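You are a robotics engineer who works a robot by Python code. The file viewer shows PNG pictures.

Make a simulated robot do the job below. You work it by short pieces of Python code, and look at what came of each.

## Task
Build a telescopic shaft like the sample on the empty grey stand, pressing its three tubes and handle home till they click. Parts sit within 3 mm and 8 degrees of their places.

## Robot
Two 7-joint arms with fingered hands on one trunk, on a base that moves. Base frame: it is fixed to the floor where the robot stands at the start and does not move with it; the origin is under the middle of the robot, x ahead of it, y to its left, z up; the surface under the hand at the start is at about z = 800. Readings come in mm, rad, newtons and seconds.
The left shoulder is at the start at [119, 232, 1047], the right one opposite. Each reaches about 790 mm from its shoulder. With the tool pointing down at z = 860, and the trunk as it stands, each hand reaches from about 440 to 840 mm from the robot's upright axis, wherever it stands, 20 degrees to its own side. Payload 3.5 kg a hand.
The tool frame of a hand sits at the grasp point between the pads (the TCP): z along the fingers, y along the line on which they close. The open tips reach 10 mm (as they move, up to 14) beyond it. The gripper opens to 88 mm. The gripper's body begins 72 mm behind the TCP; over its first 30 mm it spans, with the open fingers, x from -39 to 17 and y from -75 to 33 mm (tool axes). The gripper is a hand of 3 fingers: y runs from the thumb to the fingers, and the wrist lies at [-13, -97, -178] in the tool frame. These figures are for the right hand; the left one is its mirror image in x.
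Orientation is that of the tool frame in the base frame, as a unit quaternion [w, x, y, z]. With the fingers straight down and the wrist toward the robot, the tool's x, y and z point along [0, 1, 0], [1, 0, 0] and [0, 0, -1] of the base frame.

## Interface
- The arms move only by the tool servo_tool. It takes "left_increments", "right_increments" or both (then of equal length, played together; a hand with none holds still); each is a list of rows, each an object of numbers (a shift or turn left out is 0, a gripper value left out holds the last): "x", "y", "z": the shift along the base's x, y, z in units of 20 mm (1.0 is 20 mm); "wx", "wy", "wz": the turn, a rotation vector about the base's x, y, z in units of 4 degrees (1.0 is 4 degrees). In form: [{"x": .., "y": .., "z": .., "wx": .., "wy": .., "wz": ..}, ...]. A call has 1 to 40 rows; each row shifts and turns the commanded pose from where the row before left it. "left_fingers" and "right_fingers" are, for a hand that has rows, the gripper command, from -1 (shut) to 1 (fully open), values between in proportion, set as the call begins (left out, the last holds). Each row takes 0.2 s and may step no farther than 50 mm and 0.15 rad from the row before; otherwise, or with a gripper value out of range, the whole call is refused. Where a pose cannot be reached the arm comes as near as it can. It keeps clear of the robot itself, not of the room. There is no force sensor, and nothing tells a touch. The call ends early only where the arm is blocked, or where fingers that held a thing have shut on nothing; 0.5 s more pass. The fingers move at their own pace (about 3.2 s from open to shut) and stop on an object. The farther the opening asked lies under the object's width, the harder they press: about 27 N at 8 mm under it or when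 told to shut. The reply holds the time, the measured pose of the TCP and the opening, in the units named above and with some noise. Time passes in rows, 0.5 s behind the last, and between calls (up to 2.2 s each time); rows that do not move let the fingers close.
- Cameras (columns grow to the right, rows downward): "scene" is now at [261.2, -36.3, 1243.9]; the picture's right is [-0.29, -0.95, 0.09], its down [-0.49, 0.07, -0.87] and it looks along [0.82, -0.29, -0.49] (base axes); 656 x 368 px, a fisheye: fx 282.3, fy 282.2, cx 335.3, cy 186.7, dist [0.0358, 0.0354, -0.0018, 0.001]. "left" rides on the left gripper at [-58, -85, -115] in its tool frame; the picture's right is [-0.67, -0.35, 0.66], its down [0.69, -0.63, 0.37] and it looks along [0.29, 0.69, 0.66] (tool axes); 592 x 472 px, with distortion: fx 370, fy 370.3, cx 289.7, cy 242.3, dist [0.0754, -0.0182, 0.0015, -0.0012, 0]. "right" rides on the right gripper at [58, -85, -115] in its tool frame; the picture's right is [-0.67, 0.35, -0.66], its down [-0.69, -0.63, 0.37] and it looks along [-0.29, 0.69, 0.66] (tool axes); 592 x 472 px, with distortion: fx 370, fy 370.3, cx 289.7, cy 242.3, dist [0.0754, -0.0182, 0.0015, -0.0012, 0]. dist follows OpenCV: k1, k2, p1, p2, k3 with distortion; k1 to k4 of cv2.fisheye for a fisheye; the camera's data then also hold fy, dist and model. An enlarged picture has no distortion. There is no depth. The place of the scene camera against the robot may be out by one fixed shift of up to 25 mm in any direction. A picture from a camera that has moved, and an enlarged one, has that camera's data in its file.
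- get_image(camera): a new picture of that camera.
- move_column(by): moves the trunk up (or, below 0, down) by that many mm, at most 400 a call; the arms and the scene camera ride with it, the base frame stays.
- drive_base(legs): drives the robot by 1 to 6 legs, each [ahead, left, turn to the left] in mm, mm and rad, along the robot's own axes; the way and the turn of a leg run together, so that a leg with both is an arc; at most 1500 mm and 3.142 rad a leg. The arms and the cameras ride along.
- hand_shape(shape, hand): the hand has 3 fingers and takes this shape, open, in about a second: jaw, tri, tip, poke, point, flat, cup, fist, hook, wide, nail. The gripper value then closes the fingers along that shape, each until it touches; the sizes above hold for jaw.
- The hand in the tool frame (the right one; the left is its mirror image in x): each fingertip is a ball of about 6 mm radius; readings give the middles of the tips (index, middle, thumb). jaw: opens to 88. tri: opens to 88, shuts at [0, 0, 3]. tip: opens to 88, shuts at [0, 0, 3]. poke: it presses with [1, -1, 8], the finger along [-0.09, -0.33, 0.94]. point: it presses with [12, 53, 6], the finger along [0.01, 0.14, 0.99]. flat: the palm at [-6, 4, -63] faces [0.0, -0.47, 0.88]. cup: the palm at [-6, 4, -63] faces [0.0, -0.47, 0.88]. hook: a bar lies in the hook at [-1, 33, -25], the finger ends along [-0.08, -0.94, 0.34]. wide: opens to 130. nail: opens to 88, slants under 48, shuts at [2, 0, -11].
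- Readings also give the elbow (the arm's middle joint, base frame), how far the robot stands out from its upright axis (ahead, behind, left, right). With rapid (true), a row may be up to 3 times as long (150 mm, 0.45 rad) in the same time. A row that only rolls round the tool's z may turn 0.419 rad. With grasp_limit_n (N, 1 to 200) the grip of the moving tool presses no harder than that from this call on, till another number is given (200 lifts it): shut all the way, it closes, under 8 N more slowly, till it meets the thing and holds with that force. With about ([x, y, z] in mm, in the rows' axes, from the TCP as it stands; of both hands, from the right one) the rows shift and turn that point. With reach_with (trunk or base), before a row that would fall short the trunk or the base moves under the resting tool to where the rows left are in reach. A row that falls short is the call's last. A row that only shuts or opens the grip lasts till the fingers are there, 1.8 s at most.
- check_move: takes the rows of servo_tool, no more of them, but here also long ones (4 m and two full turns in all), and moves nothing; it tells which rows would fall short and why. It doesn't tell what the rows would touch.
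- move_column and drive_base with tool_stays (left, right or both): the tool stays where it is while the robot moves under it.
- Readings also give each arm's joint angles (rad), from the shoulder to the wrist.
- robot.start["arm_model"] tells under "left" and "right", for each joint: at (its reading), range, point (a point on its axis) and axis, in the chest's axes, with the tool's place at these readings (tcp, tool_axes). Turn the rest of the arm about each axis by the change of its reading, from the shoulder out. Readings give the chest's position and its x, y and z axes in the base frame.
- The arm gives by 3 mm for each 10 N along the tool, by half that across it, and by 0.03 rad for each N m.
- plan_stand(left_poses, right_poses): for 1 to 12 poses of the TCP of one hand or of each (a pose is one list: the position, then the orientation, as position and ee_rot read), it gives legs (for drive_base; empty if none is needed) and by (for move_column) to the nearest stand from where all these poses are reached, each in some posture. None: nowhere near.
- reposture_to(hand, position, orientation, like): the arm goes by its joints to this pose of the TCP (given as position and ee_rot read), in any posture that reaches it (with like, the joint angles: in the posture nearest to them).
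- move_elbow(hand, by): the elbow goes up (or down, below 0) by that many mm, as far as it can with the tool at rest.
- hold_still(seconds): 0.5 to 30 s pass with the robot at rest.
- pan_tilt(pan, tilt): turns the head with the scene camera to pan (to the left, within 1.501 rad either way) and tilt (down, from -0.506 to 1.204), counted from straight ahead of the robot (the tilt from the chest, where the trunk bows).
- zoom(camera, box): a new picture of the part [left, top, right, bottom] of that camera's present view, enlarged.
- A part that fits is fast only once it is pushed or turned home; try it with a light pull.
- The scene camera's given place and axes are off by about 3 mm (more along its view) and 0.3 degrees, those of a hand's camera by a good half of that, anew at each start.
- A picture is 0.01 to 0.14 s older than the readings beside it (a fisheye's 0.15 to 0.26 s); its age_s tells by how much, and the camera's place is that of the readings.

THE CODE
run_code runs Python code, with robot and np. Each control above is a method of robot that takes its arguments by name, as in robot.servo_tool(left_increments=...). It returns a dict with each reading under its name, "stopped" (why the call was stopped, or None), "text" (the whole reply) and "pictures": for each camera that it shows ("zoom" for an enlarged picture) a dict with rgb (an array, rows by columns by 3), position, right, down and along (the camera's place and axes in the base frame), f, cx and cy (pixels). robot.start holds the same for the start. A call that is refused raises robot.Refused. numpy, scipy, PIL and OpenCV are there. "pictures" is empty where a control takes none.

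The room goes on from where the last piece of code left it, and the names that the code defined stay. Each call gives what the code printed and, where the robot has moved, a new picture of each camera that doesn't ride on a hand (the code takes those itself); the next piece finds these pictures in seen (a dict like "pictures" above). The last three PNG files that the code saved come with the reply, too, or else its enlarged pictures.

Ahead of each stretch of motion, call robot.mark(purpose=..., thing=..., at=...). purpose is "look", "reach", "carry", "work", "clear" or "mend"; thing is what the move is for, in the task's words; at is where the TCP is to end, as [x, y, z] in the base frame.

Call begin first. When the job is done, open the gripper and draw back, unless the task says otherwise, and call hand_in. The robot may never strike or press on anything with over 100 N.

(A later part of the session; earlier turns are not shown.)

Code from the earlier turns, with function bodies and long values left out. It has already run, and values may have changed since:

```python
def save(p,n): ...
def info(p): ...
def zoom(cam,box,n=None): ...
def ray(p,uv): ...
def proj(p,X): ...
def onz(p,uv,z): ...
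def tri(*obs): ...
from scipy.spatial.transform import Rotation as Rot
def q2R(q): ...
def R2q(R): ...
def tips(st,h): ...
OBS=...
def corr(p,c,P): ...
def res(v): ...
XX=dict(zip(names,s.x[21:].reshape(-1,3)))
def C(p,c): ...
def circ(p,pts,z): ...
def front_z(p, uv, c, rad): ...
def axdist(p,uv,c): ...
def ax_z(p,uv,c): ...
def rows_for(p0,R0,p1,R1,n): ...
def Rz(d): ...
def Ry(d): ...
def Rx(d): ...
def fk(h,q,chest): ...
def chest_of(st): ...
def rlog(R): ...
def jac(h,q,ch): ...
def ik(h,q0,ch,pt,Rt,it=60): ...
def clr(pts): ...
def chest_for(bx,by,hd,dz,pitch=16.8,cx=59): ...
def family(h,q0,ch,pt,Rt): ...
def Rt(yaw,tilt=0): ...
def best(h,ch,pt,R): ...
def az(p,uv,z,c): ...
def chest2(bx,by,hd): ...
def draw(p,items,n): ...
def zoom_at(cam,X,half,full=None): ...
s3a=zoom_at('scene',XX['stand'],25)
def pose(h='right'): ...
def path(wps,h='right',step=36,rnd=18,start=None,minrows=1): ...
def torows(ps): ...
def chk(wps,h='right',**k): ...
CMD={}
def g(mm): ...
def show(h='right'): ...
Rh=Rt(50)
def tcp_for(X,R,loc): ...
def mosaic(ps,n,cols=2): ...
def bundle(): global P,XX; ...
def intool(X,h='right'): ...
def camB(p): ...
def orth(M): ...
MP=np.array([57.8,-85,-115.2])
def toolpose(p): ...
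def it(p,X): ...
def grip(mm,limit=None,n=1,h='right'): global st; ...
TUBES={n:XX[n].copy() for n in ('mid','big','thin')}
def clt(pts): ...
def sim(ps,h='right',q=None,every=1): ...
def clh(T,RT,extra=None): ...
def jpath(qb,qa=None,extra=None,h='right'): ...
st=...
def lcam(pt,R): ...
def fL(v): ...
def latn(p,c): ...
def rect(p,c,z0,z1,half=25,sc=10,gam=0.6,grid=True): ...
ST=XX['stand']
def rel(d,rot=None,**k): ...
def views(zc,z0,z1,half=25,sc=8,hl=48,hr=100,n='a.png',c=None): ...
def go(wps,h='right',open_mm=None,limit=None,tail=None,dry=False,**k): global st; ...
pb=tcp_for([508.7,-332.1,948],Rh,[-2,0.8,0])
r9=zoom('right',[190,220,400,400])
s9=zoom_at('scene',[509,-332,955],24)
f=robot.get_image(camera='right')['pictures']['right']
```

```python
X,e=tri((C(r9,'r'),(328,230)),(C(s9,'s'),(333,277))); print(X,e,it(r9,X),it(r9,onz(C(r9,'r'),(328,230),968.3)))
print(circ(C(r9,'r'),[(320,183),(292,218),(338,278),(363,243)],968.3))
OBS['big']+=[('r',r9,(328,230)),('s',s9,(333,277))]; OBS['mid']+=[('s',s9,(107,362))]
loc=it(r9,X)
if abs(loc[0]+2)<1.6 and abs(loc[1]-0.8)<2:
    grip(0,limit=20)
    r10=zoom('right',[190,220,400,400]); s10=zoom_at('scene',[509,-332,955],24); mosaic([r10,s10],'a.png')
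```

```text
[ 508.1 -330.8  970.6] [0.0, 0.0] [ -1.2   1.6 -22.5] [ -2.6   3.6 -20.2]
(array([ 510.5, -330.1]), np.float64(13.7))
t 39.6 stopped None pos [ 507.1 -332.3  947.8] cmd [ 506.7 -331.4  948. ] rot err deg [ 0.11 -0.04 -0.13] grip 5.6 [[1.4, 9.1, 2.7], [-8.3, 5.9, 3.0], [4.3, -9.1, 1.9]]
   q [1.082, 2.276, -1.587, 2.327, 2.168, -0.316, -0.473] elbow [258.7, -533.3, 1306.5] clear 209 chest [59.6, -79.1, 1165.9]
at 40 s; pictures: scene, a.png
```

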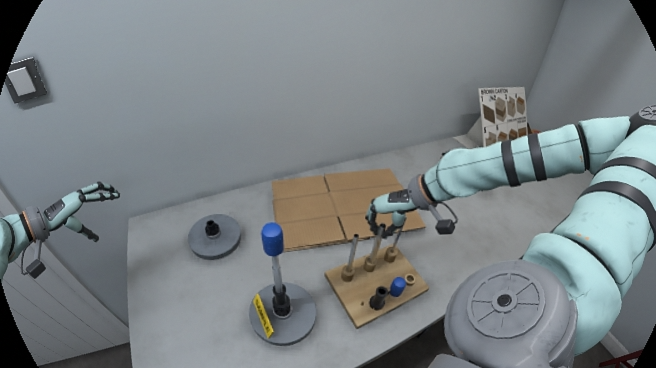

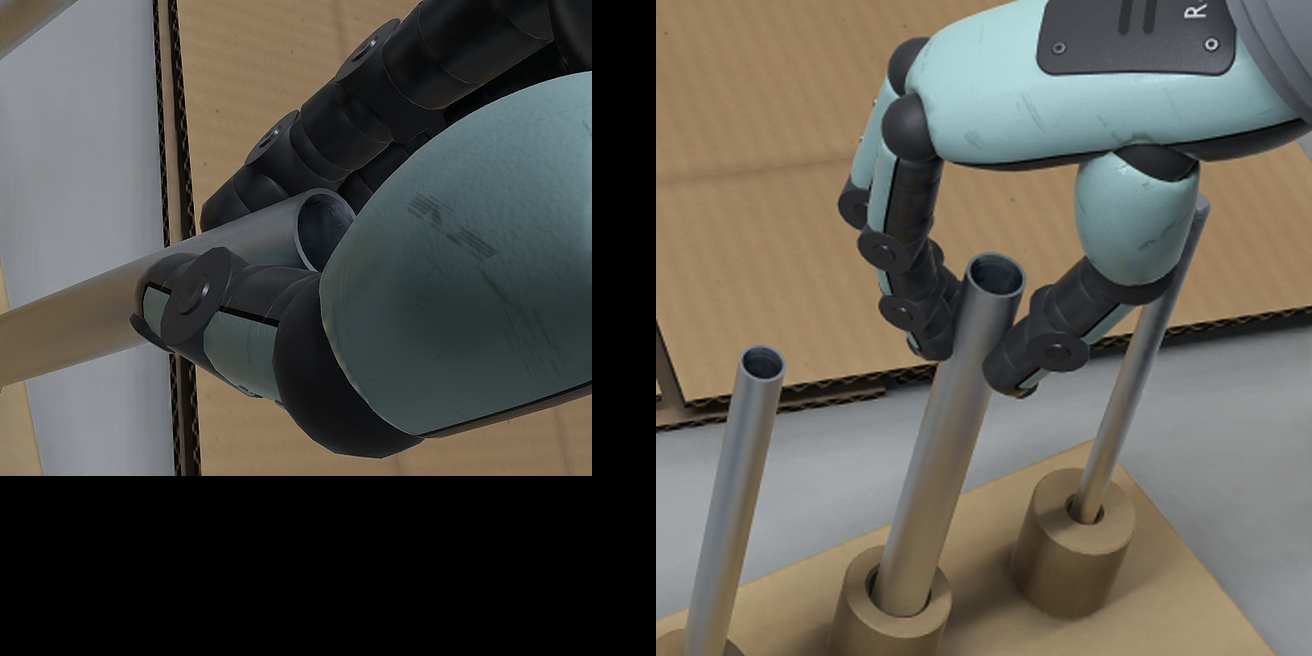

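```python
HB=np.array([706.2,14.4,860.6])
pB=tcp_for([HB[0],HB[1],1000],Rh,[-2,0.5,0])
robot.mark(purpose='carry',thing='thick tube into the hub',at=[pB[0],pB[1],971])
go([(pb+[0,0,55],Rh)],step=14)
f=robot.get_image(camera='right')['pictures']['right']; save(f,'b.png')
if 3<st['right_grip_width']<12 and not st['stopped']:
    go([([520,-322,1030],Rh),([630,-225,1035],Rh),([pB[0],pB[1],1030],Rh),(pB+[0,0,5],Rh)],tail=[[0,0,-3.5],[0,0,-1.5]],step=32)
    V,raw=views(875,845,915,hr=55)
    V2,raw2=views(945,850,1030,sc=5,hl=130,hr=140,n='c.png')
```

```text
t 41.3 stopped None pos [ 507.6 -332.8 1002.8] cmd [ 506.7 -331.4 1003. ] rot err deg [ 0.11 -0.04 -0.13] grip 5.7 [[4.4, 5.7, 2.3], [-10.6, 7.9, 3.9], [-2.2, -8.6, 1.5]]
   q [1.166, 2.391, -1.475, 2.337, 2.342, -0.539, -0.428] elbow [226.6, -532.5, 1313.6] clear 217 chest [59.4, -79.0, 1165.9]
t 45.6 stopped None pos [ 705.7   14.1 1000.2] cmd [ 704.3   15.3 1000. ] rot err deg [ 0.11 -0.04 -0.13] grip 2.7 [[4.9, 4.4, 4.0], [-9.2, 1.8, 3.4], [0.3, -6.1, 0.2]]
   q [1.408, 0.997, -1.119, 1.436, 1.653, -1.161, 0.665] elbow [506.4, -321.0, 1171.5] clear 120 chest [60.0, -76.3, 1166.0]
settled tcp [705.1  15.2 999.8]
settled tcp [705.1  15.2 999.8]
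at 46 s; pictures: scene, b.png, a.png, c.png
```

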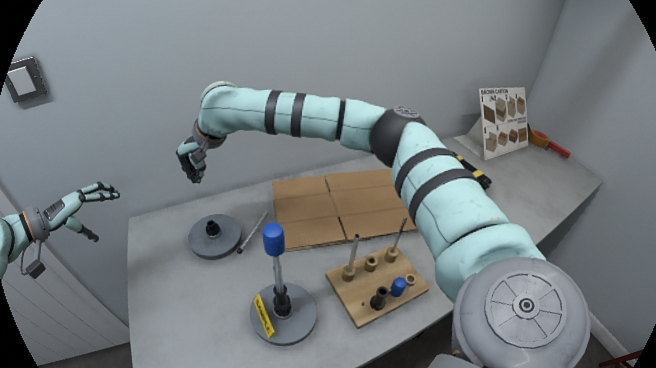

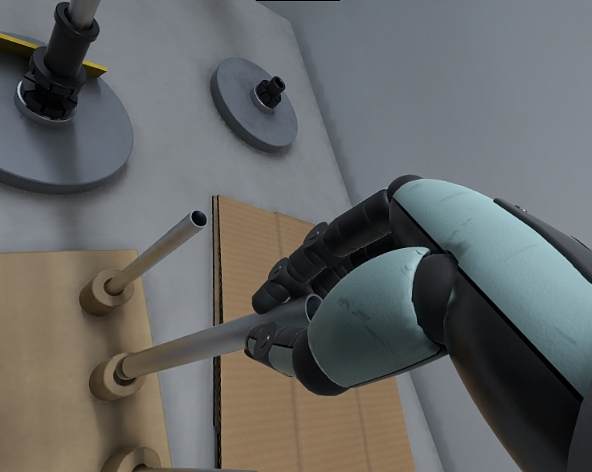

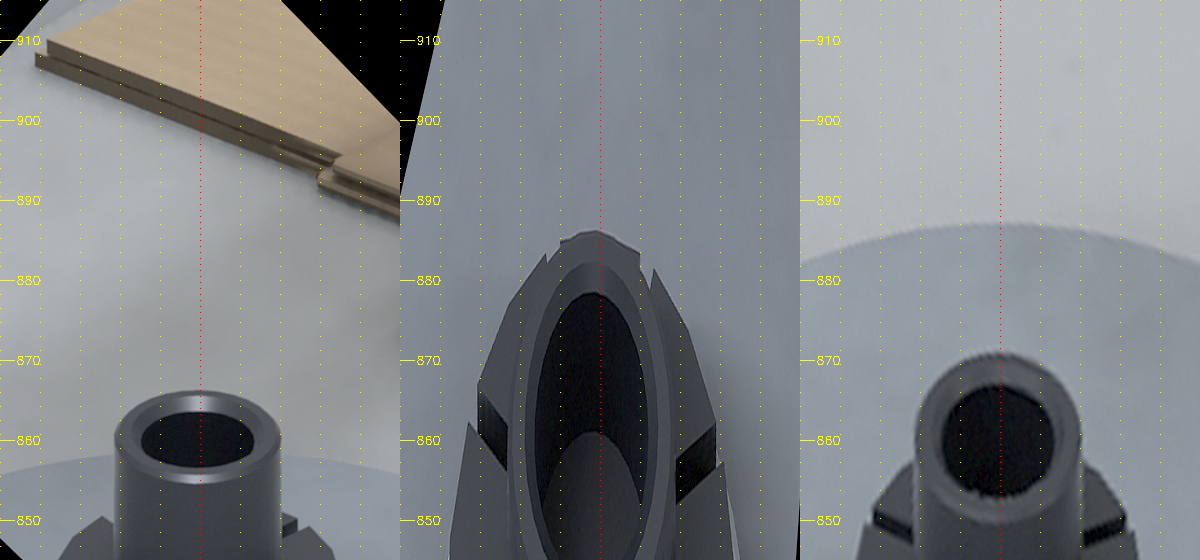

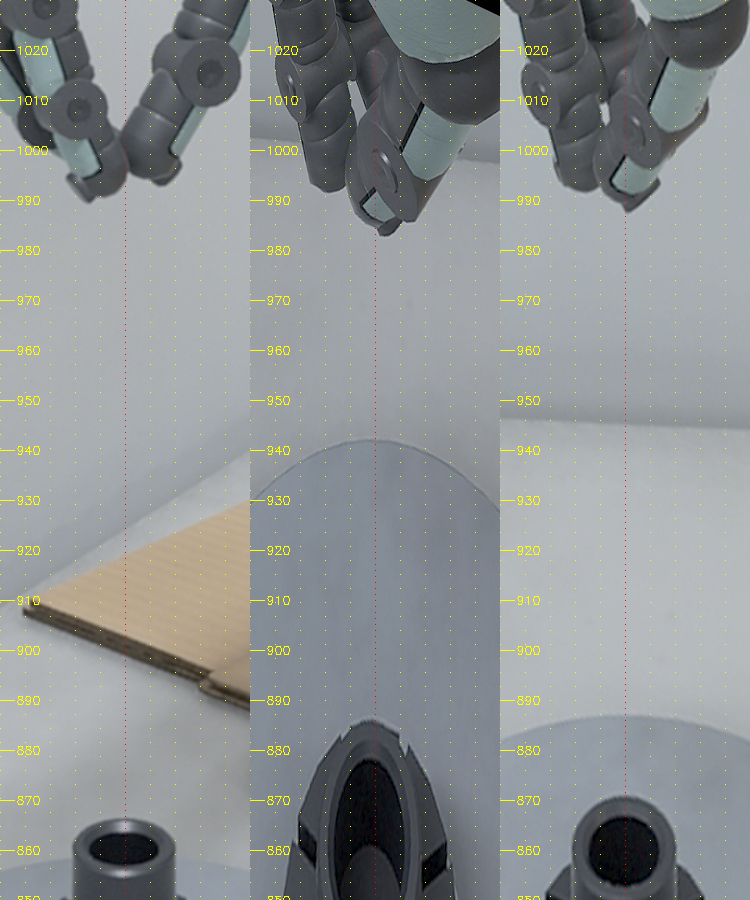

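```python
print(st['text'])
fs=robot.get_image(camera='scene')['pictures']['scene']
fl=robot.get_image(camera='left')['pictures']['left']; fr=robot.get_image(camera='right')['pictures']['right']
mosaic([fl,fr],'a.png')
s11=zoom('scene',[185,175,305,295],'b.png')
```

```text
time_s: 45.6
left_position: [635.9, 210.8, 999.7]
left_ee_rot: [0.293, 0.89, 0.331, 0.108]
left_grip_width: 87.5
left_shape: jaw
left_fingertips: [[-5.4, 49.1, 2.4], [8.9, 50.6, 2.9], [-0.3, -49.4, 1.0]]
left_joint angles: [1.211, 0.496, -0.644, 0.902, 2.349, -1.087, -0.894]
left_elbow: [237.4, 337.8, 1068.8]
right_position: [705.7, 14.1, 1000.2]
right_ee_rot: [0.0, 0.343, 0.939, 0.001]
right_grip_width: 2.7
right_shape: jaw
right_fingertips: [[4.9, 4.4, 4.0], [-9.2, 1.8, 3.4], [0.3, -6.1, 0.2]]
right_joint angles: [1.408, 0.997, -1.119, 1.436, 1.653, -1.161, 0.665]
right_elbow: [506.4, -321.0, 1171.5]
right joints allow a turn about the tool's z of: [2.094, -1.222]
trunk travel left (down, up): [-242.0, 212.0]
robot x, y, heading: [49.1, -81.5, 0.437]
stands out: [683.0, 254.0, 377.0, 477.0]
chest position: [60.0, -76.3, 1166.0]
chest axes: [[0.9007, 0.4163, -0.1239], [-0.4195, 0.9077, 0.0005], [0.1127, 0.0516, 0.9923]]
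head pan, tilt: [-0.778, 0.618]
at 46 s; pictures: a.png, b.png
```

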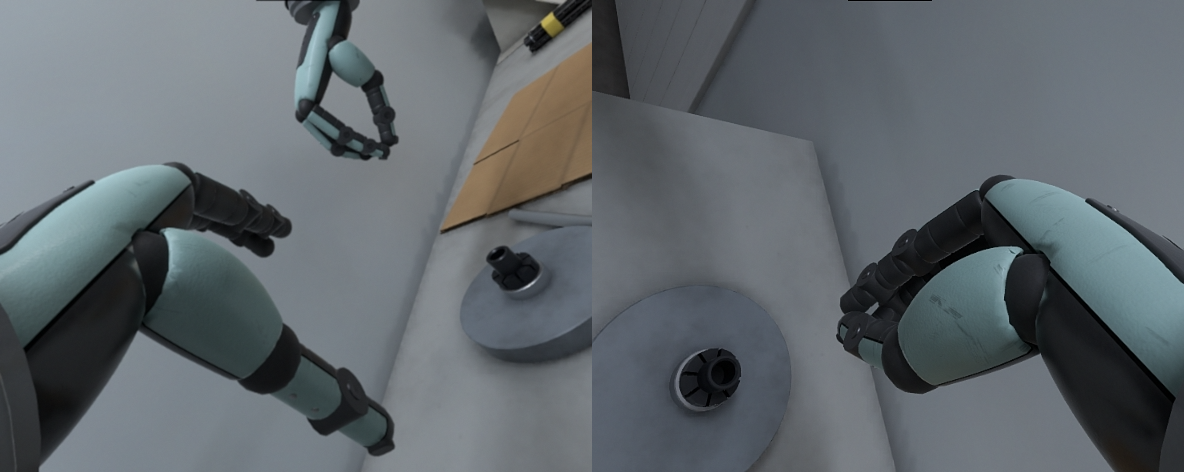

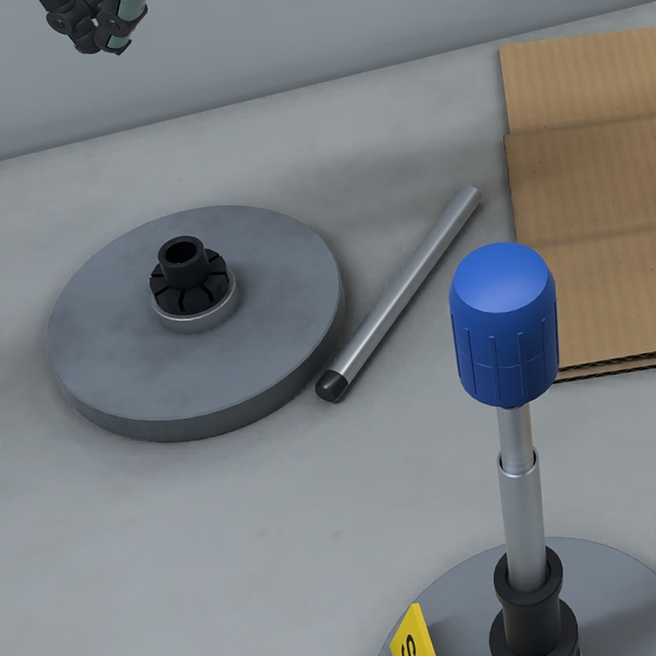

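```python
s12=zoom('scene',[226,204,282,260],'a.png')
l12=zoom('left',[495,180,592,258],'b.png')
print(onz(C(s11,'s'),(329,390),807),onz(C(s11,'s'),(471,193),807))
```

```text
[643.415 -43.285 807.   ] [ 761.1   -132.542  807.   ]
at 46 s; pictures: a.png, b.png
```

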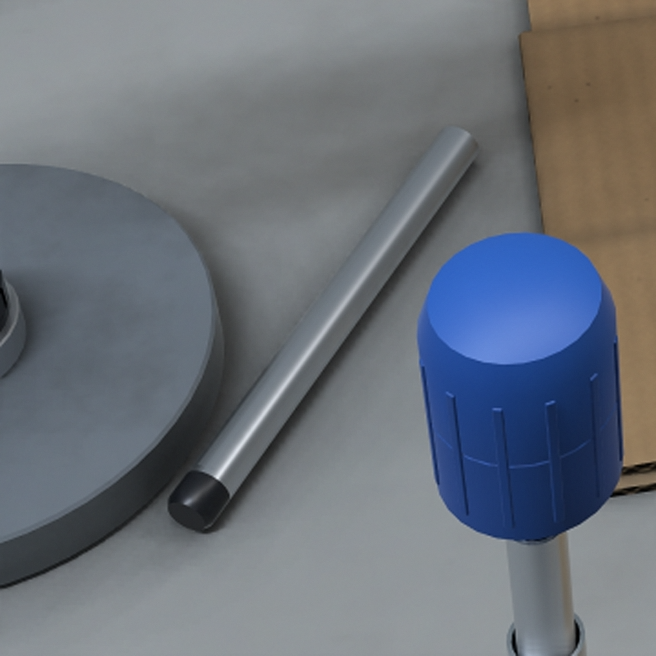

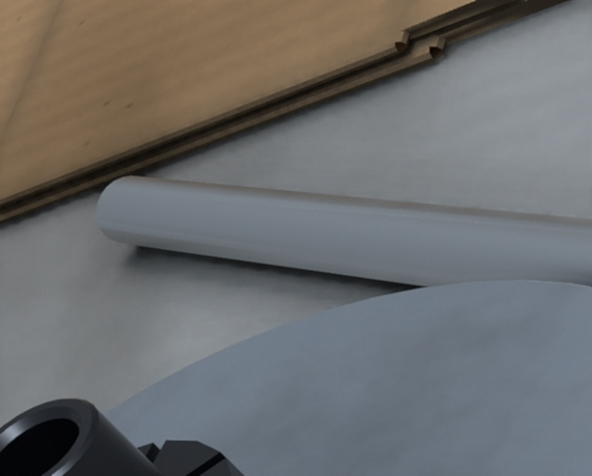

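```python
Xt,e=tri((C(s12,'s'),(461,141)),(C(l12,'l'),(122,209))); print(Xt,e)
for z in (804,806,807,808,810): 
    a=onz(C(s12,'s'),(461,141),z); b=onz(C(s12,'s'),(188,516),z); print(z,a,b,np.linalg.norm(a-b))
print('table z at disc',front_z(C(s3a,'s'),(310,610),ST,70), 'disc top',front_z(C(s3a,'s'),(300,570),ST,70))
Ta=onz(C(s12,'s'),(461,141),807); Tb=onz(C(s12,'s'),(188,516),807); u=(Tb-Ta)/np.linalg.norm(Tb-Ta)
yw=np.degrees(np.arctan2(u[1],u[0]))-90; print('yaw',yw)
TUBES.pop('big',None)
G=Ta+u*42; print(G,np.linalg.norm(G[:2]-ST[:2]))
Rp=Rt(yw)
q1=sim(path([([G[0],G[1],900],Rp),([G[0],G[1],810],Rp)],start=CMD['right']),every=3)
for yf,tl in [(110,-90),(125,-90),(140,-90)]:
    Rf=Rt(yf,tl); print(yf,tl,'wrist',Rf@[-13,-97,-178],'cam',Rf@MP)
    ps=path([([G[0],G[1],900],Rp),([706,-20,1000],Rf),([706,14,990],Rf),([706,14,950],Rf)],start=(np.array([G[0],G[1],810]),Rp)); sim(ps,q=q1,every=3)
```

```text
[ 761.7 -133.1  807.5] [0.7, 0.7]
804 [ 764.051 -133.388  804.   ] [643.824 -41.293 804.   ] 151.4469820886277
806 [ 762.108 -133.22   806.   ] [642.301 -41.446 806.   ] 150.91805574063432
807 [ 761.137 -133.136  807.   ] [641.539 -41.523 807.   ] 150.6535925666377
808 [ 760.165 -133.052  808.   ] [640.778 -41.6   808.   ] 150.38912939264114
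810 [ 758.222 -132.883  810.   ] [639.254 -41.753 810.   ] 149.8602030446476
table z at disc 801.1 disc top 818.8
yaw 52.54758482223659
[ 727.795 -107.596  807.   ] 123.62540210197973
[706.   6. 992.] [ 1.38  1.01 -1.12  1.43  1.65 -1.14  0.63] [ 507. -324. 1165.] 120 142 0.2
[720. -67. 933.] [ 1.19  1.12 -1.08  1.44  1.67 -0.98  0.38] [ 491. -374. 1139.] 135 113 0.0
[ 728. -108.  847.] [ 1.02  1.09 -1.07  1.33  1.66 -0.8   0.13] [ 478. -384. 1098.] 150 61 0.0
[ 728. -108.  810.] [ 0.97  1.02 -1.07  1.25  1.63 -0.73  0.06] [ 476. -375. 1078.] 148 41 0.2
110 -90 wrist [-134.089 -152.03    13.   ] cam [ -79.181 -119.275  -57.8  ]
[ 728. -108.  822.] [ 0.99  1.04 -1.07  1.28  1.64 -0.75  0.08] [ 477. -378. 1084.] 148 47 0.2
[ 727. -105.  901.] [ 1.08  1.17 -1.05  1.44  1.65 -0.86  0.21] [ 479. -397. 1126.] 148 91 0.0
[723. -90. 920.] [ 1.05  1.21 -1.05  1.63  1.27 -0.75  0.29] [ 473. -410. 1129.] 116 91 0.0
[720. -75. 937.] [ 0.97  1.22 -0.98  1.77  0.87 -0.69  0.34] [ 465. -419. 1117.] 84 73 0.0
[716. -60. 955.] [ 0.86  1.19 -0.9   1.85  0.5  -0.63  0.32] [ 457. -425. 1096.] 62 49 0.0
[712. -45. 972.] [ 0.76  1.14 -0.82  1.87  0.16 -0.51  0.23] [ 447. -427. 1072.] 52 26 0.0
[708. -29. 989.] [ 0.67  1.07 -0.72  1.84 -0.19 -0.32  0.11] [ 436. -425. 1045.] 53 4 0.0
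[706.   9. 982.] [ 0.65  0.9  -0.67  1.73 -0.44 -0.18 -0.02] [ 432. -394. 1007.] 47 -32 0.0
[706.  14. 950.] [ 0.59  0.8  -0.62  1.65 -0.54 -0.1  -0.07] [ 417. -379.  978.] 43 -54 0.0
125 -90 wrist [ -90.172 -181.554   13.   ] cam [ -45.612 -135.704  -57.8  ]
[ 728. -108.  822.] [ 0.99  1.04 -1.07  1.28  1.64 -0.75  0.09] [ 477. -378. 1084.] 148 47 0.2
[ 727. -105.  901.] [ 1.08  1.17 -1.05  1.44  1.66 -0.86  0.19] [ 479. -397. 1126.] 149 90 0.0
[724. -91. 919.] [ 1.02  1.22 -1.02  1.61  1.35 -0.69  0.17] [ 470. -414. 1126.] 124 87 0.0
[720. -77. 935.] [ 0.94  1.24 -0.96  1.73  1.01 -0.54  0.13] [ 461. -426. 1116.] 102 72 0.0
[717. -62. 952.] [ 0.83  1.22 -0.87  1.78  0.7  -0.38  0.02] [ 451. -435. 1098.] 89 52 0.0
[713. -48. 968.] [ 0.75  1.18 -0.8   1.78  0.44 -0.19 -0.15] [ 443. -438. 1080.] 88 35 0.0
[709. -34. 984.] [ 0.71  1.14 -0.77  1.73  0.22  0.06 -0.35] [ 440. -435. 1066.] 95 22 0.0
[706. -12. 996.] [ 0.73  1.08 -0.77  1.63  0.03  0.29 -0.55] [ 445. -420. 1055.] 104 15 0.0
[706.  14. 950.] [ 0.72  0.93 -0.78  1.5  -0.03  0.35 -0.65] [ 443. -390. 1021.] 93 -16 0.3
140 -90 wrist [ -40.11  -198.706   13.   ] cam [  -8.935 -142.885  -57.8  ]
[ 728. -108.  822.] [ 0.99  1.04 -1.07  1.28  1.64 -0.75  0.09] [ 477. -378. 1085.] 148 47 0.2
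[ 727. -105.  901.] [ 1.07  1.17 -1.04  1.44  1.67 -0.85  0.18] [ 478. -398. 1125.] 150 89 0.0
[724. -92. 918.] [ 1.    1.22 -1.    1.59  1.44 -0.64  0.04] [ 468. -417. 1123.] 132 83 0.0
[721. -78. 933.] [ 0.92  1.25 -0.96  1.68  1.26 -0.42 -0.17] [ 458. -431. 1116.] 119 71 0.0
[717. -65. 949.] [ 0.92  1.28 -1.03  1.71  1.2  -0.13 -0.5 ] [ 455. -437. 1121.] 116 65 0.3
[714. -51. 964.] [ 1.12  1.32 -1.36  1.68  1.    0.27 -0.67] [ 465. -428. 1152.] 120 67 0.0
[710. -38. 980.] [ 1.16  1.29 -1.44  1.59  0.69  0.55 -0.77] [ 471. -418. 1151.] 129 70 0.0
[707. -24. 995.] [ 1.18  1.23 -1.46  1.45  0.42  0.82 -0.9 ] [ 478. -403. 1144.] 142 78 0.0
[706.  14. 962.] [ 1.16  1.06 -1.45  1.29  0.34  0.89 -1.  ] [ 489. -365. 1112.] 139 56 0.0
[706.  14. 950.] [ 1.14  1.04 -1.46  1.26  0.34  0.91 -1.02] [ 489. -361. 1104.] 138 49 0.2
at 46 s; pictures: none, as the robot has not moved
```

```python
G=Ta+u*45; G[2]=810
pg2=tcp_for(G,Rp,[-1,0,0])
robot.mark(purpose='mend',thing='fallen thick tube',at=pg2.tolist())
go([([pg2[0]-5,pg2[1]+25,930],Rp),([pg2[0],pg2[1],880],Rp),([pg2[0],pg2[1],832],Rp)],open_mm=32,limit=7,tail=[[0,0,-4],[0,0,-2]],step=30)
r13=zoom('right',[120,200,360,420]); s13=zoom_at('scene',[G[0],G[1],820],20); l13=zoom_at('left',[G[0],G[1],820],45)
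draw(C(r13,'r'),[(Ta+u*k,14,u) for k in (0,45,90)],'a.png'); mosaic([l13,s13],'b.png'); print(toolpose(r13)[0])
```

```text
t 48.4 stopped None pos [ 725.  -105.5  826.2] cmd [ 724.6 -105.2  826. ] rot err deg [ 0.18  0.18 -0.47] grip 32.0 [[4.6, 22.0, 3.6], [-9.2, 22.2, 2.5], [-0.3, -23.0, 3.3]]
   q [0.998, 1.073, -1.087, 1.33, 1.613, -0.744, 0.143] elbow [477.8, -385.3, 1090.9] clear 146 chest [60.1, -76.8, 1165.5]
[ 724.883 -107.063  826.654]
at 48 s; pictures: scene, a.png, b.png
```

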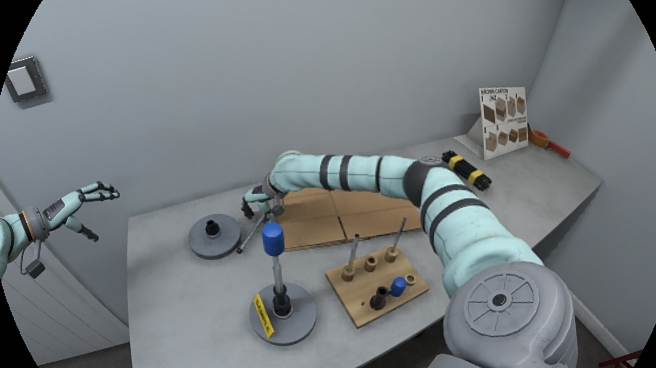

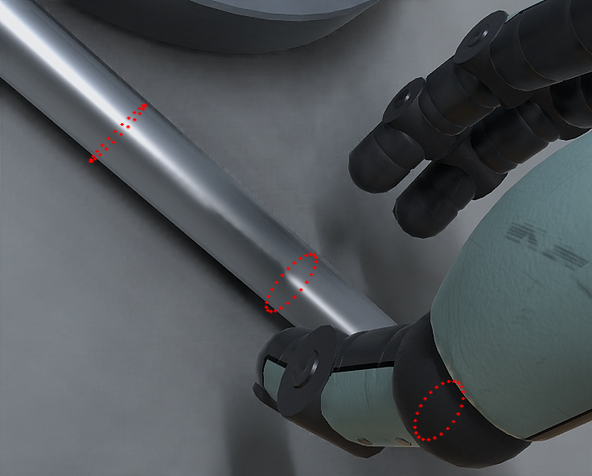

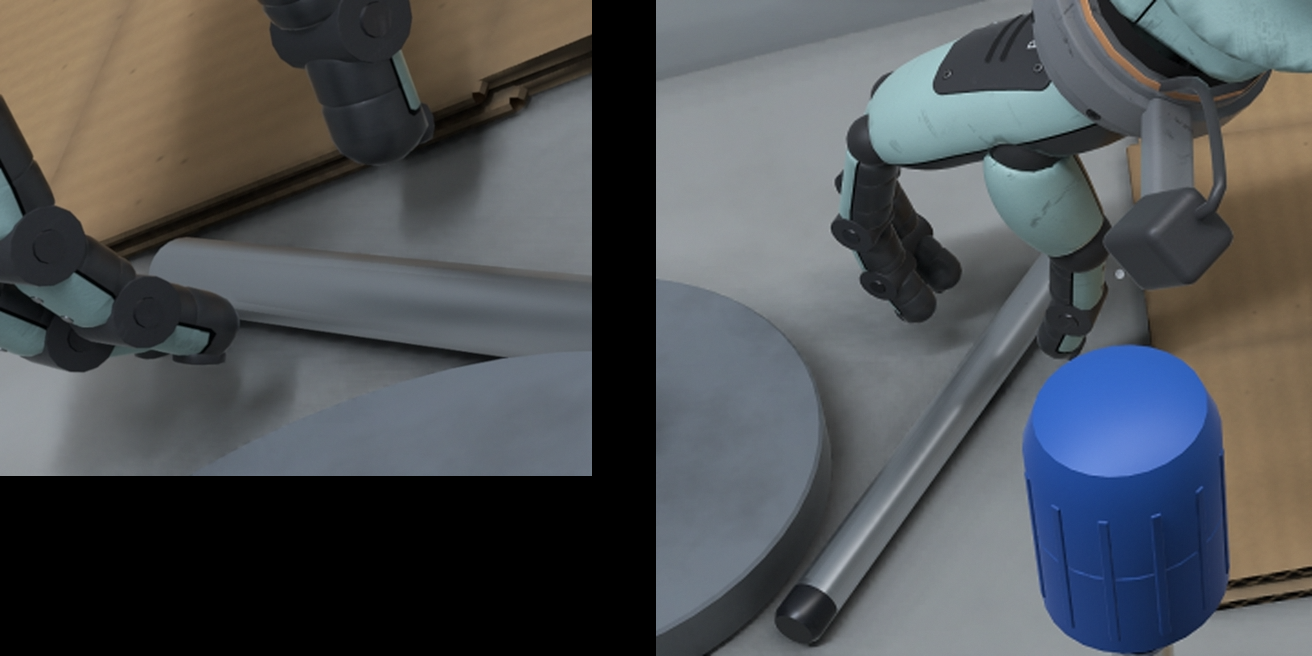

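```python
go([([pg2[0]+0.3,pg2[1]+0.4,809.7],Rp)],step=6)
grip(0,limit=7,n=3)
a=zoom('right',[120,200,360,420]); b=zoom_at('left',[G[0],G[1],815],45); print(toolpose(a)[0])
rel([0,0,16],step=6)
c=zoom('right',[120,200,360,420]); d=zoom_at('left',[G[0],G[1],825],45)
mosaic([a,b,c,d],'a.png')
```

```text
t 49.7 stopped None pos [ 726.4 -105.1  810.3] cmd [ 724.9 -104.8  809.7] rot err deg [ 0.25  0.03 -0.47] grip 31.9 [[4.6, 22.0, 3.6], [-9.2, 22.2, 2.5], [-0.3, -23.0, 3.3]]
   q [0.979, 1.044, -1.087, 1.293, 1.6, -0.717, 0.113] elbow [474.2, -380.9, 1080.5] clear 145 chest [60.0, -76.7, 1165.6]
t 51.7 stopped None pos [ 726.7 -105.1  810.1] cmd [ 724.9 -104.8  809.7] rot err deg [ 0.15  0.07 -0.36] grip 9.0 [[4.5, 9.6, 2.6], [-10.4, 9.3, 2.8], [-0.2, -13.0, 2.4]]
   q [0.979, 1.04, -1.087, 1.288, 1.604, -0.719, 0.11] elbow [474.2, -380.9, 1080.5] clear 145 chest [59.6, -76.7, 1165.6]
[ 724.363 -105.761  809.481]
t 53.2 stopped None pos [ 725.8 -105.1  824.8] cmd [ 724.9 -104.8  825.7] rot err deg [0.15 0.07 0.26] grip 9.0 [[4.5, 9.6, 2.6], [-9.0, 8.2, 2.9], [0.8, -12.1, 3.0]]
   q [0.995, 1.066, -1.079, 1.319, 1.621, -0.749, 0.124] elbow [474.2, -384.7, 1087.8] clear 146 chest [60.2, -76.7, 1165.5]
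at 53 s; pictures: scene, a.png
```

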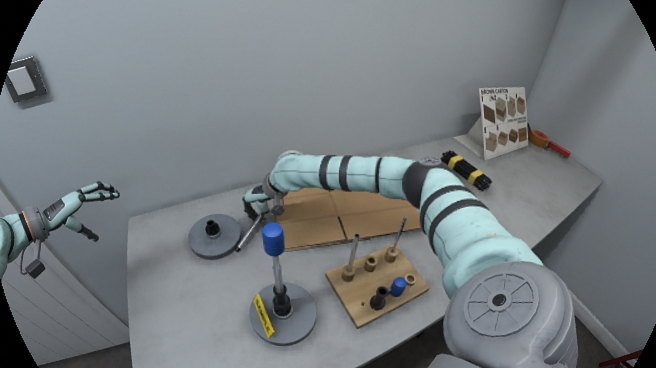

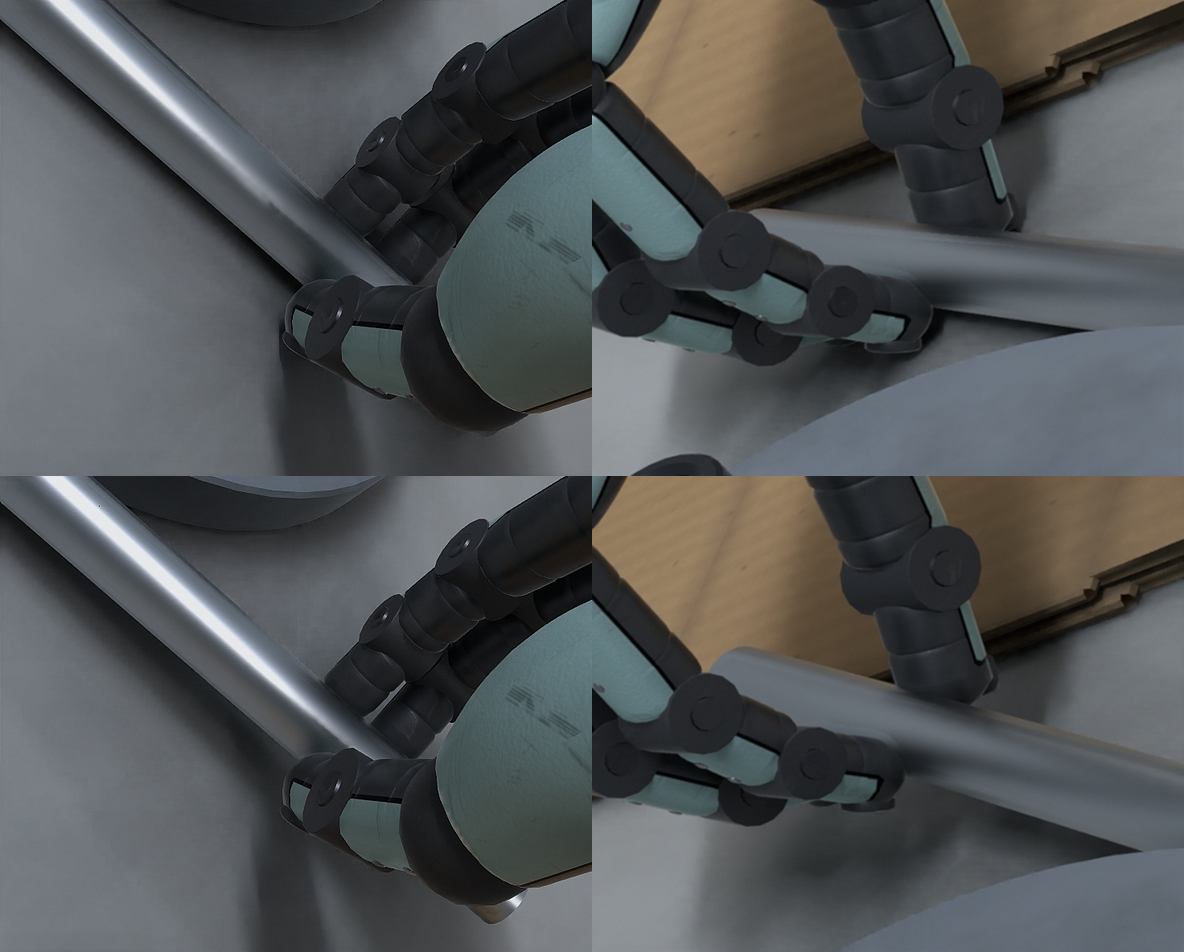

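```python
s14=zoom('scene',[226,198,282,254],'a.png')
r14=robot.get_image(camera='right')['pictures']['right']; 
r14z=zoom('right',[0,60,330,420]); save(r14z,'b.png')
l14=d
def plane(p,e1,e2):
    ns=[]
    for e in (e1,e2):
        n=np.cross(ray(p,e[0])[1],ray(p,e[1])[1]); ns.append(n/np.linalg.norm(n))
    n=ns[0]+ns[1]; return p['position'],n/np.linalg.norm(n)
def line(*pl):
    N=np.array([n for o,n in pl]); b=np.array([o@n for o,n in pl]); d=np.linalg.svd(N)[2][-1]
    x=np.linalg.lstsq(np.vstack([N,d]),np.r_[b,d@pose()[0]],rcond=None)[0]; return x,d
x,dd=line(plane(C(c,'r'),[(70,0),(320,208)],[(0,30),(285,285)]),plane(C(l14,'l'),[(160,171),(590,280)],[(320,290),(550,368)]))
print(x,dd,it(c,x),toolpose(c)[1].T@dd)
x,dd=line(plane(C(a,'r'),[(68,0),(318,198)],[(0,16),(300,285)]),plane(C(b,'l'),[(170,208),(590,248)],[(345,307),(500,329)]))
print(x,dd,it(a,x),toolpose(a)[1].T@dd)
```

```text
[ 724.903 -106.73   822.008] [-0.74   0.657 -0.146] [-1.3 -1.   3.5] [0.986 0.076 0.149]
[ 725.35  -106.437  807.391] [-0.803  0.595 -0.025] [-1.2  0.1  2.1] [ 0.999 -0.019  0.028]
at 53 s; pictures: a.png, b.png
```

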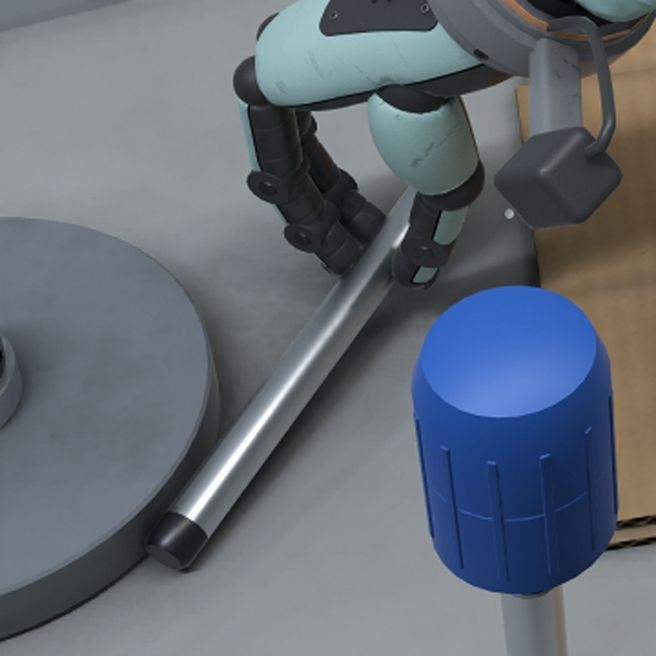

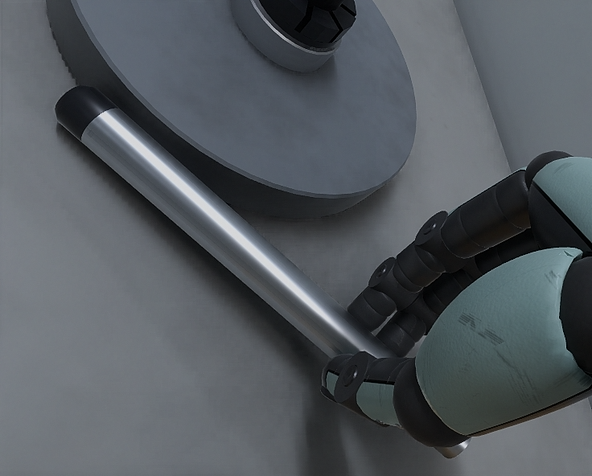

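```python
print('first grasp tips seen',it(r10,tri((C(r10,'r'),(228,208)),(C(s10,'s'),(277,337)))[0]),it(r10,tri((C(r10,'r'),(172,290)),(C(s10,'s'),(354,365)))[0]))
def pole(yf,lag,zf=990,xy=(706,14)):
    W=[]
    for e in (20,32,44,56,68,80,90):
        z=800.3+6*np.cos(np.radians(e))+105*np.sin(np.radians(e))+3*np.cos(np.radians(e))
        s=max(0,(e-50)/40); z+=(zf-905)*s
        t=((e-8)/82)**lag
        k=0.45*s
        W.append(([725+(xy[0]-725)*k+10*np.sin(np.pi*(e-8)/82),-105+(xy[1]+105)*k,z],Rt(yw+(yf-yw)*t,-(e-8))))
    W.append(([xy[0],xy[1],zf],W[-1][1]))
    return W
ch=chest_of(st); q0=np.array(st['right_joint angles']); T0,RT0,_,_=fk('right',q0,ch)
fam=family('right',q0,ch,T0,RT0)[1]
def summ(ps,q):
    out=[];mx=0
    for p,R in ps[1:]:
        q2,n,pts=ik('right',q,ch,p,R); mx=max(mx,np.abs(q2-q).max()); q=q2; out.append((clr(pts),clt(pts),clh(p,R),-n))
    return np.min(out,0).round(),round(mx,2),q.round(2),pts[3].round()
for ez in (1088,1125,1160):
    qe=min(fam,key=lambda a:abs(a[1][3][2]-ez))[0]
    for yf in (120,135):
        for lag in (1,1.4):
            W=pole(yf,lag); ps=path(W+[([706,14,948],W[-1][1])],start=CMD['right'],step=24,rnd=8)
            print(ez,yf,lag,len(ps),summ(ps,qe))
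```

```text
first grasp tips seen [ 3.3  9.5 -1.5] [ 5.7 -8.9 -3.2]
1088 120 1 33 (array([ 80.,  -0., 112.,  -0.]), np.float64(0.08), array([ 0.8 ,  1.01, -0.9 ,  1.6 ,  0.37,  0.11, -0.74]), array([ 455., -395., 1047.]))
1088 120 1.4 34 (array([ 80.,  -5., 109.,  -0.]), np.float64(0.09), array([ 0.77,  0.99, -0.85,  1.6 , -0.04,  0.1 , -0.36]), array([ 451., -395., 1039.]))
1088 135 1 36 (array([111., -24., 125.,  -0.]), np.float64(0.24), array([ 0.65,  0.75, -0.4 ,  1.37,  2.38, -0.8 , -2.59]), array([ 430., -361.,  983.]))
1088 135 1.4 36 (array([106.,  51., 114.,  -0.]), np.float64(0.1), array([ 1.11,  1.09, -1.36,  1.39,  0.31,  0.63, -0.77]), array([ 485., -377., 1109.]))
1125 120 1 33 (array([ 80.,  -4., 112.,  -0.]), np.float64(0.08), array([ 0.78,  0.99, -0.86,  1.6 ,  0.06,  0.1 , -0.46]), array([ 452., -395., 1041.]))
1125 120 1.4 34 (array([ 80.,  -9., 109.,  -0.]), np.float64(0.12), array([ 0.75,  0.97, -0.81,  1.6 , -0.37,  0.1 , -0.06]), array([ 448., -394., 1033.]))
1125 135 1 36 (array([127.,  73., 125.,  -0.]), np.float64(0.13), array([ 1.36,  1.09, -1.77,  1.39,  0.71,  0.78, -1.08]), array([ 499., -355., 1153.]))
1125 135 1.4 36 (array([106.,  38., 114.,  -0.]), np.float64(0.11), array([ 0.98,  1.06, -1.14,  1.39,  0.02,  0.58, -0.55]), array([ 475., -383., 1083.]))
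1160 120 1 33 (array([ 80.,  -8., 112.,  -0.]), np.float64(0.15), array([ 0.75,  0.97, -0.81,  1.6 , -0.33,  0.1 , -0.1 ]), array([ 449., -394., 1033.]))
1160 120 1.4 34 (array([ 79., -18., 109.,  -0.]), np.float64(0.25), array([ 0.7 ,  0.93, -0.72,  1.59, -0.93,  0.15,  0.42]), array([ 441., -392., 1018.]))
1160 135 1 36 (array([128.,  55., 125.,  -0.]), np.float64(0.1), array([ 1.14,  1.1 , -1.41,  1.39,  0.37,  0.64, -0.82]), array([ 487., -375., 1115.]))
1160 135 1.4 36 (array([106.,  17., 114.,  -0.]), np.float64(0.23), array([ 0.84,  0.98, -0.88,  1.39, -0.4 ,  0.59, -0.26]), array([ 462., -384., 1050.]))
at 53 s; pictures: none, as the robot has not moved
```

```python
W=pole(135,1.4)
robot.mark(purpose='mend',thing='fallen thick tube, stood upright over the hub',at=[706,14,990])
go(W[:4],step=18,rnd=8)
a=zoom('right',[0,60,330,420]); b=zoom_at('left',pose()[0]+[-10,0,-25],110); s=zoom_at('scene',pose()[0]+[-10,0,-25],36)
mosaic([a,b,s],'a.png',3)
```

```text
t 57.9 stopped None pos [733.2 -98.2 904.4] cmd [733.4 -97.  905.1] rot err deg [-0.08 -0.05  0.09] grip 9.1 [[4.5, 9.6, 2.6], [-9.0, 8.2, 2.9], [0.3, -11.8, 2.1]]
   q [0.955, 1.255, -1.091, 1.71, 0.826, -0.445, -0.173] elbow [458.2, -430.8, 1115.0] clear 105 chest [60.0, -76.8, 1165.5]
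at 58 s; pictures: scene, a.png
```

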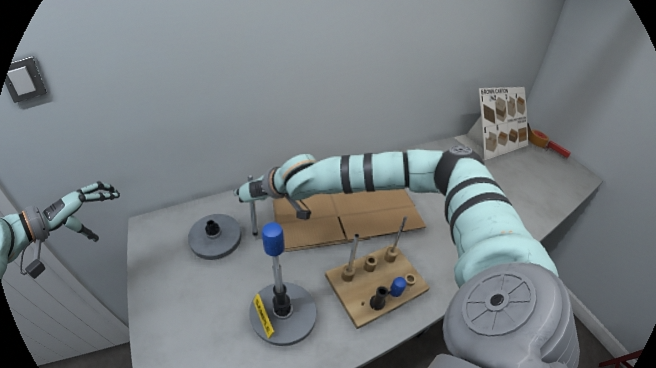

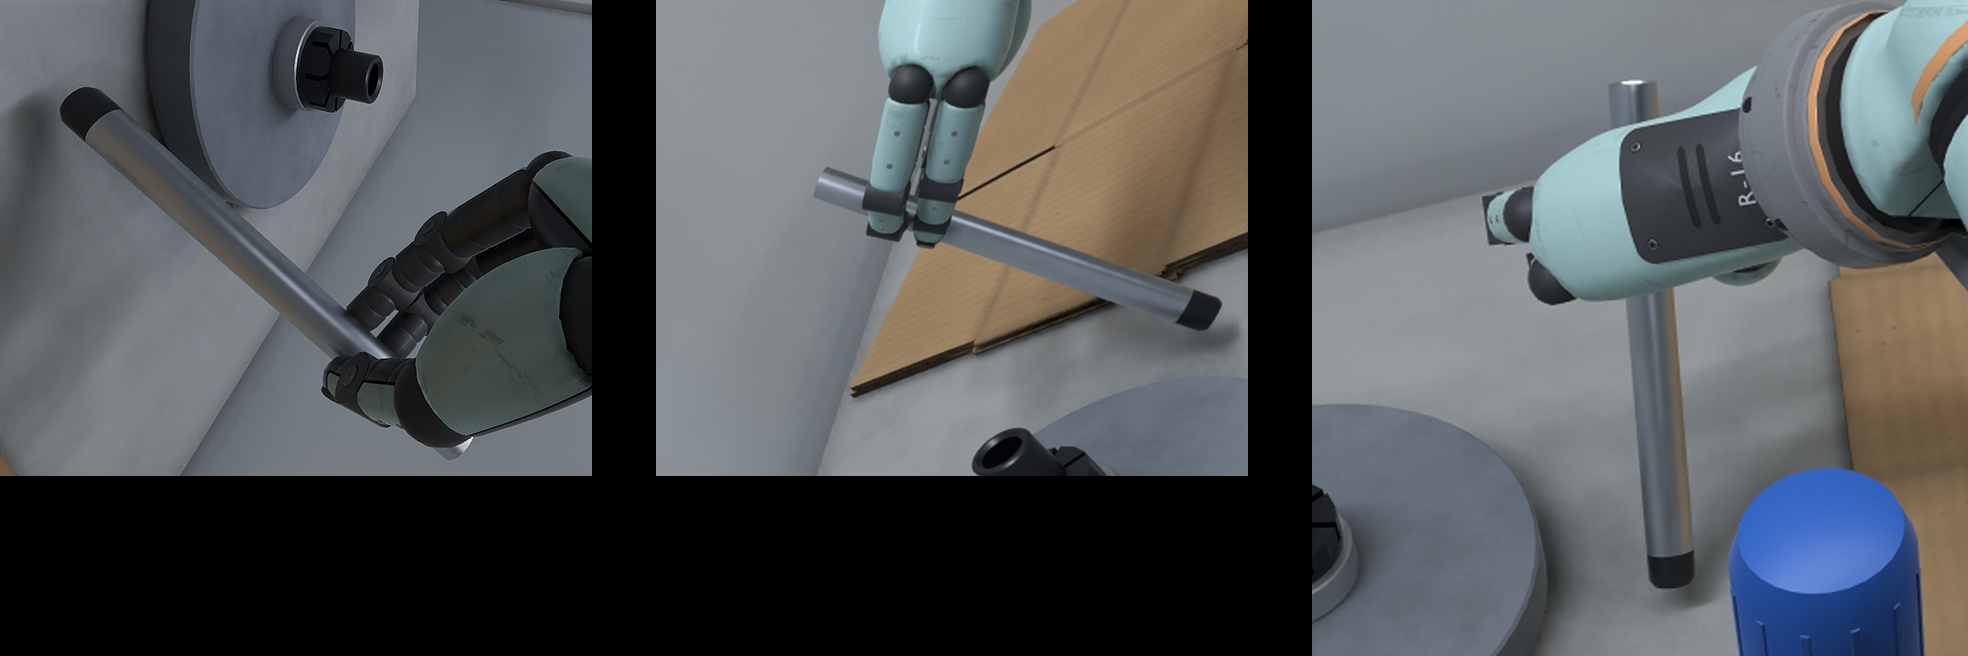

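```python
B_,e1=tri((C(a,'r'),(102,125)),(C(b,'l'),(530,305)),(C(s,'s'),(358,560))); T_,e2=tri((C(a,'r'),(458,448)),(C(b,'l'),(166,181)),(C(s,'s'),(321,85)))
dB=it(a,B_)-it(a,T_); print(B_,T_,e1,e2,it(a,B_),it(a,T_),dB/np.linalg.norm(dB),np.linalg.norm(dB))
def align(R,d_tool):
    w=R@d_tool/np.linalg.norm(d_tool); ax=np.cross(w,[0,0,-1]); return Rot.from_rotvec(ax/np.linalg.norm(ax)*np.arcsin(np.linalg.norm(ax))).as_matrix()@R
Rf=align(W[-1][1],np.array([1,0.03,0.10]))
W2=W[4:6]+[(W[6][0],Rf),([706,14,988],Rf)]
ps=go(W2,step=22,rnd=8,tail=[[0,0,-4],[0,0,-2]],dry=True)
go(W2,step=22,rnd=8,tail=[[0,0,-4],[0,0,-2]])
V2,raw2=views(940,840,1040,sc=5,hl=135,hr=200,n='c.png')
f=robot.get_image(camera='right')['pictures']['right']; save(f,'b.png')
```

```text
[683.  -91.1 822.2] [ 761.7 -102.6  938.9] [0.6, 1.7, 1.1] [0.9, 0.5, 0.8] [95.1  8.6 17.8] [-44.   -5.4  -2.2] [0.985 0.099 0.142] 141.22609532235887
every row is in reach
right fingertips at the last pose, as now bent (base frame): [[702.0, 22.0, 976.0], [703.0, 22.0, 990.0], [716.0, 7.0, 982.0]]
[733. -96. 908.] [ 0.96  1.25 -1.1   1.7   0.82 -0.42 -0.2 ] [ 461. -428. 1118.] 106 56 0.1
[730. -87. 926.] [ 0.97  1.29 -1.13  1.71  0.77 -0.25 -0.34] [ 458. -434. 1127.] 111 59 0.0
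[727. -77. 946.] [ 1.03  1.33 -1.23  1.7   0.7  -0.02 -0.49] [ 459. -437. 1142.] 120 66 0.0
[724. -68. 963.] [ 1.11  1.34 -1.34  1.66  0.57  0.24 -0.58] [ 461. -434. 1154.] 131 74 0.0
[720. -60. 977.] [ 1.12  1.33 -1.37  1.58  0.42  0.49 -0.67] [ 464. -430. 1153.] 142 80 0.0
[716. -49. 990.] [ 1.13  1.28 -1.37  1.48  0.28  0.73 -0.77] [ 470. -420. 1145.] 151 80 0.0
[707.   6. 988.] [ 1.16  1.17 -1.35  1.48  0.33  0.59 -0.77] [ 483. -391. 1132.] 131 74 0.3
[706.  14. 982.] [ 1.15  1.14 -1.35  1.46  0.33  0.58 -0.78] [ 484. -385. 1126.] 127 69 0.0
t 62.7 stopped None pos [705.6  14.1 981. ] cmd [706.  14. 982.] rot err deg [ 0.23  0.35 -0.27] grip 9.1 [[4.5, 9.6, 2.6], [-9.0, 8.2, 2.9], [0.3, -11.8, 2.1]]
   q [1.122, 1.152, -1.306, 1.485, 0.307, 0.562, -0.75] elbow [481.9, -392.0, 1122.1] clear 125 chest [60.0, -76.7, 1165.5]
settled tcp [706.9  13.  980.7]
at 63 s; pictures: scene, c.png, b.png
```

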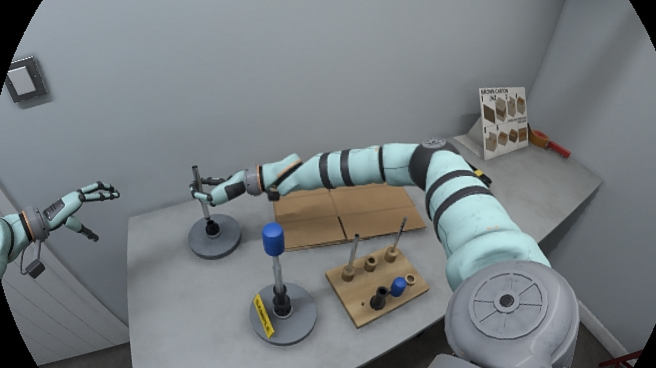

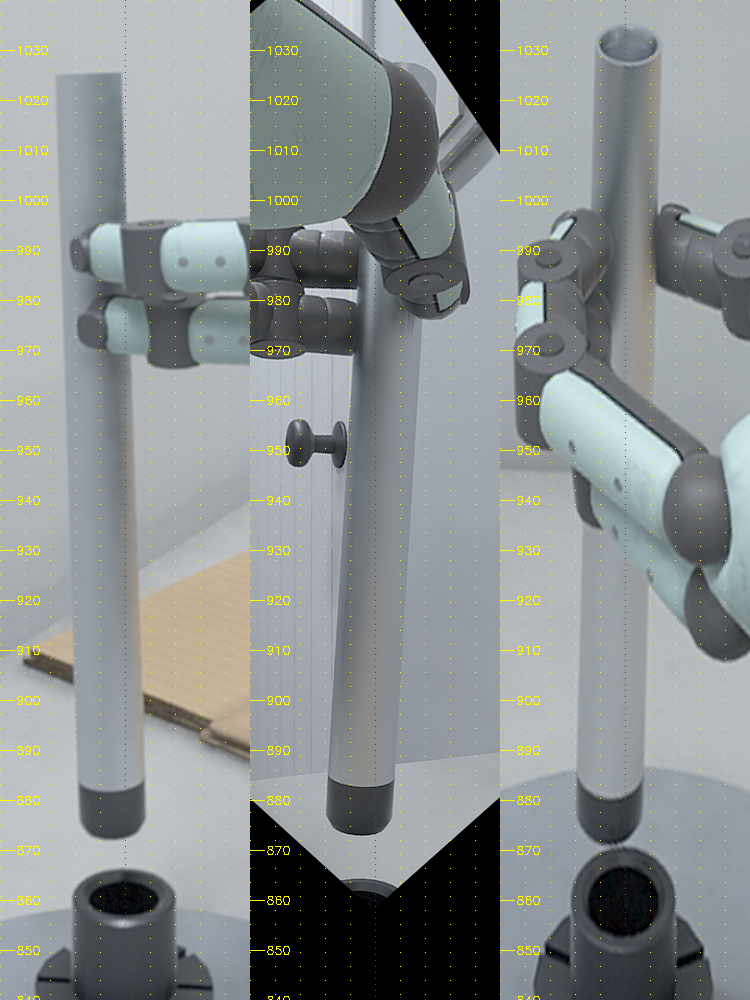

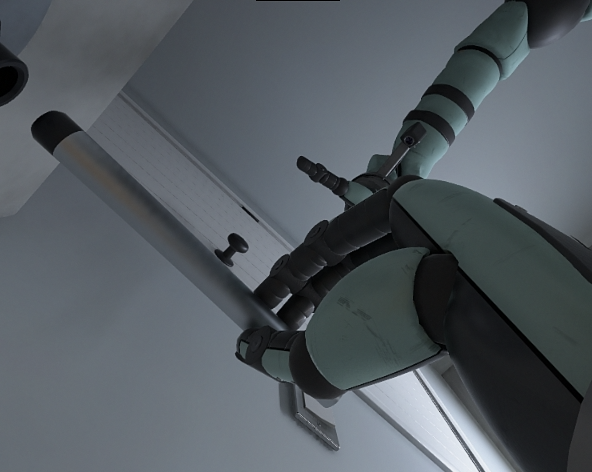

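```python
def solve(V,us,c=None):
    c=ST if c is None else c
    N=np.array([latn(p,c)[:2] for p,u_ in zip(V,us) if u_ is not None]); b=np.array([u_ for u_ in us if u_ is not None])
    return np.linalg.lstsq(N,b,rcond=None)[0]
def fixmove(off,slope,L,dz,tail=1.5,**k):
    # off: tip offset (xy), slope: d(xy)/dz of the part, L: tip below TCP
    w=np.array([slope[1],-slope[0],0.]); rot=Rot.from_rotvec(w).as_matrix()
    d=np.r_[-np.asarray(off)-np.asarray(slope)*L,dz+tail]
    print('shift',d,'turn deg',np.degrees(w))
    return rel(d,rot,tail=[[0,0,-tail]] if tail else None,**k)
off=solve(V2,[-2.3,None,-2.4]); sl=solve(V2,[-4.8/142,5.2/80,4.2/148]); print(off,sl)
robot.mark(purpose='carry',thing='thick tube into the hub',at=[700,13,950])
fixmove(off,sl,101,-10,step=6)
V2,raw2=views(940,840,1040,sc=5,hl=135,hr=200,n='c.png')
V,raw=views(870,848,898,half=15,sc=14,hr=60)
```

```text
[0.89  2.626] [ 0.06  -0.019]
shift [-6.959 -0.711 -8.5  ] turn deg [-1.086 -3.443  0.   ]
t 64.5 stopped None pos [700.4  12.7 971.3] cmd [699.   13.3 972. ] rot err deg [-0.04  0.1   0.36] grip 9.1 [[4.5, 9.6, 2.6], [-9.0, 8.2, 2.9], [0.3, -11.8, 2.1]]
   q [1.089, 1.148, -1.283, 1.503, 0.286, 0.541, -0.813] elbow [478.8, -394.1, 1115.2] clear 120 chest [60.1, -76.7, 1165.5]
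settled tcp [699.1  11.9 971.1]
settled tcp [699.1  11.9 971.1]
at 64 s; pictures: scene, c.png, a.png
```

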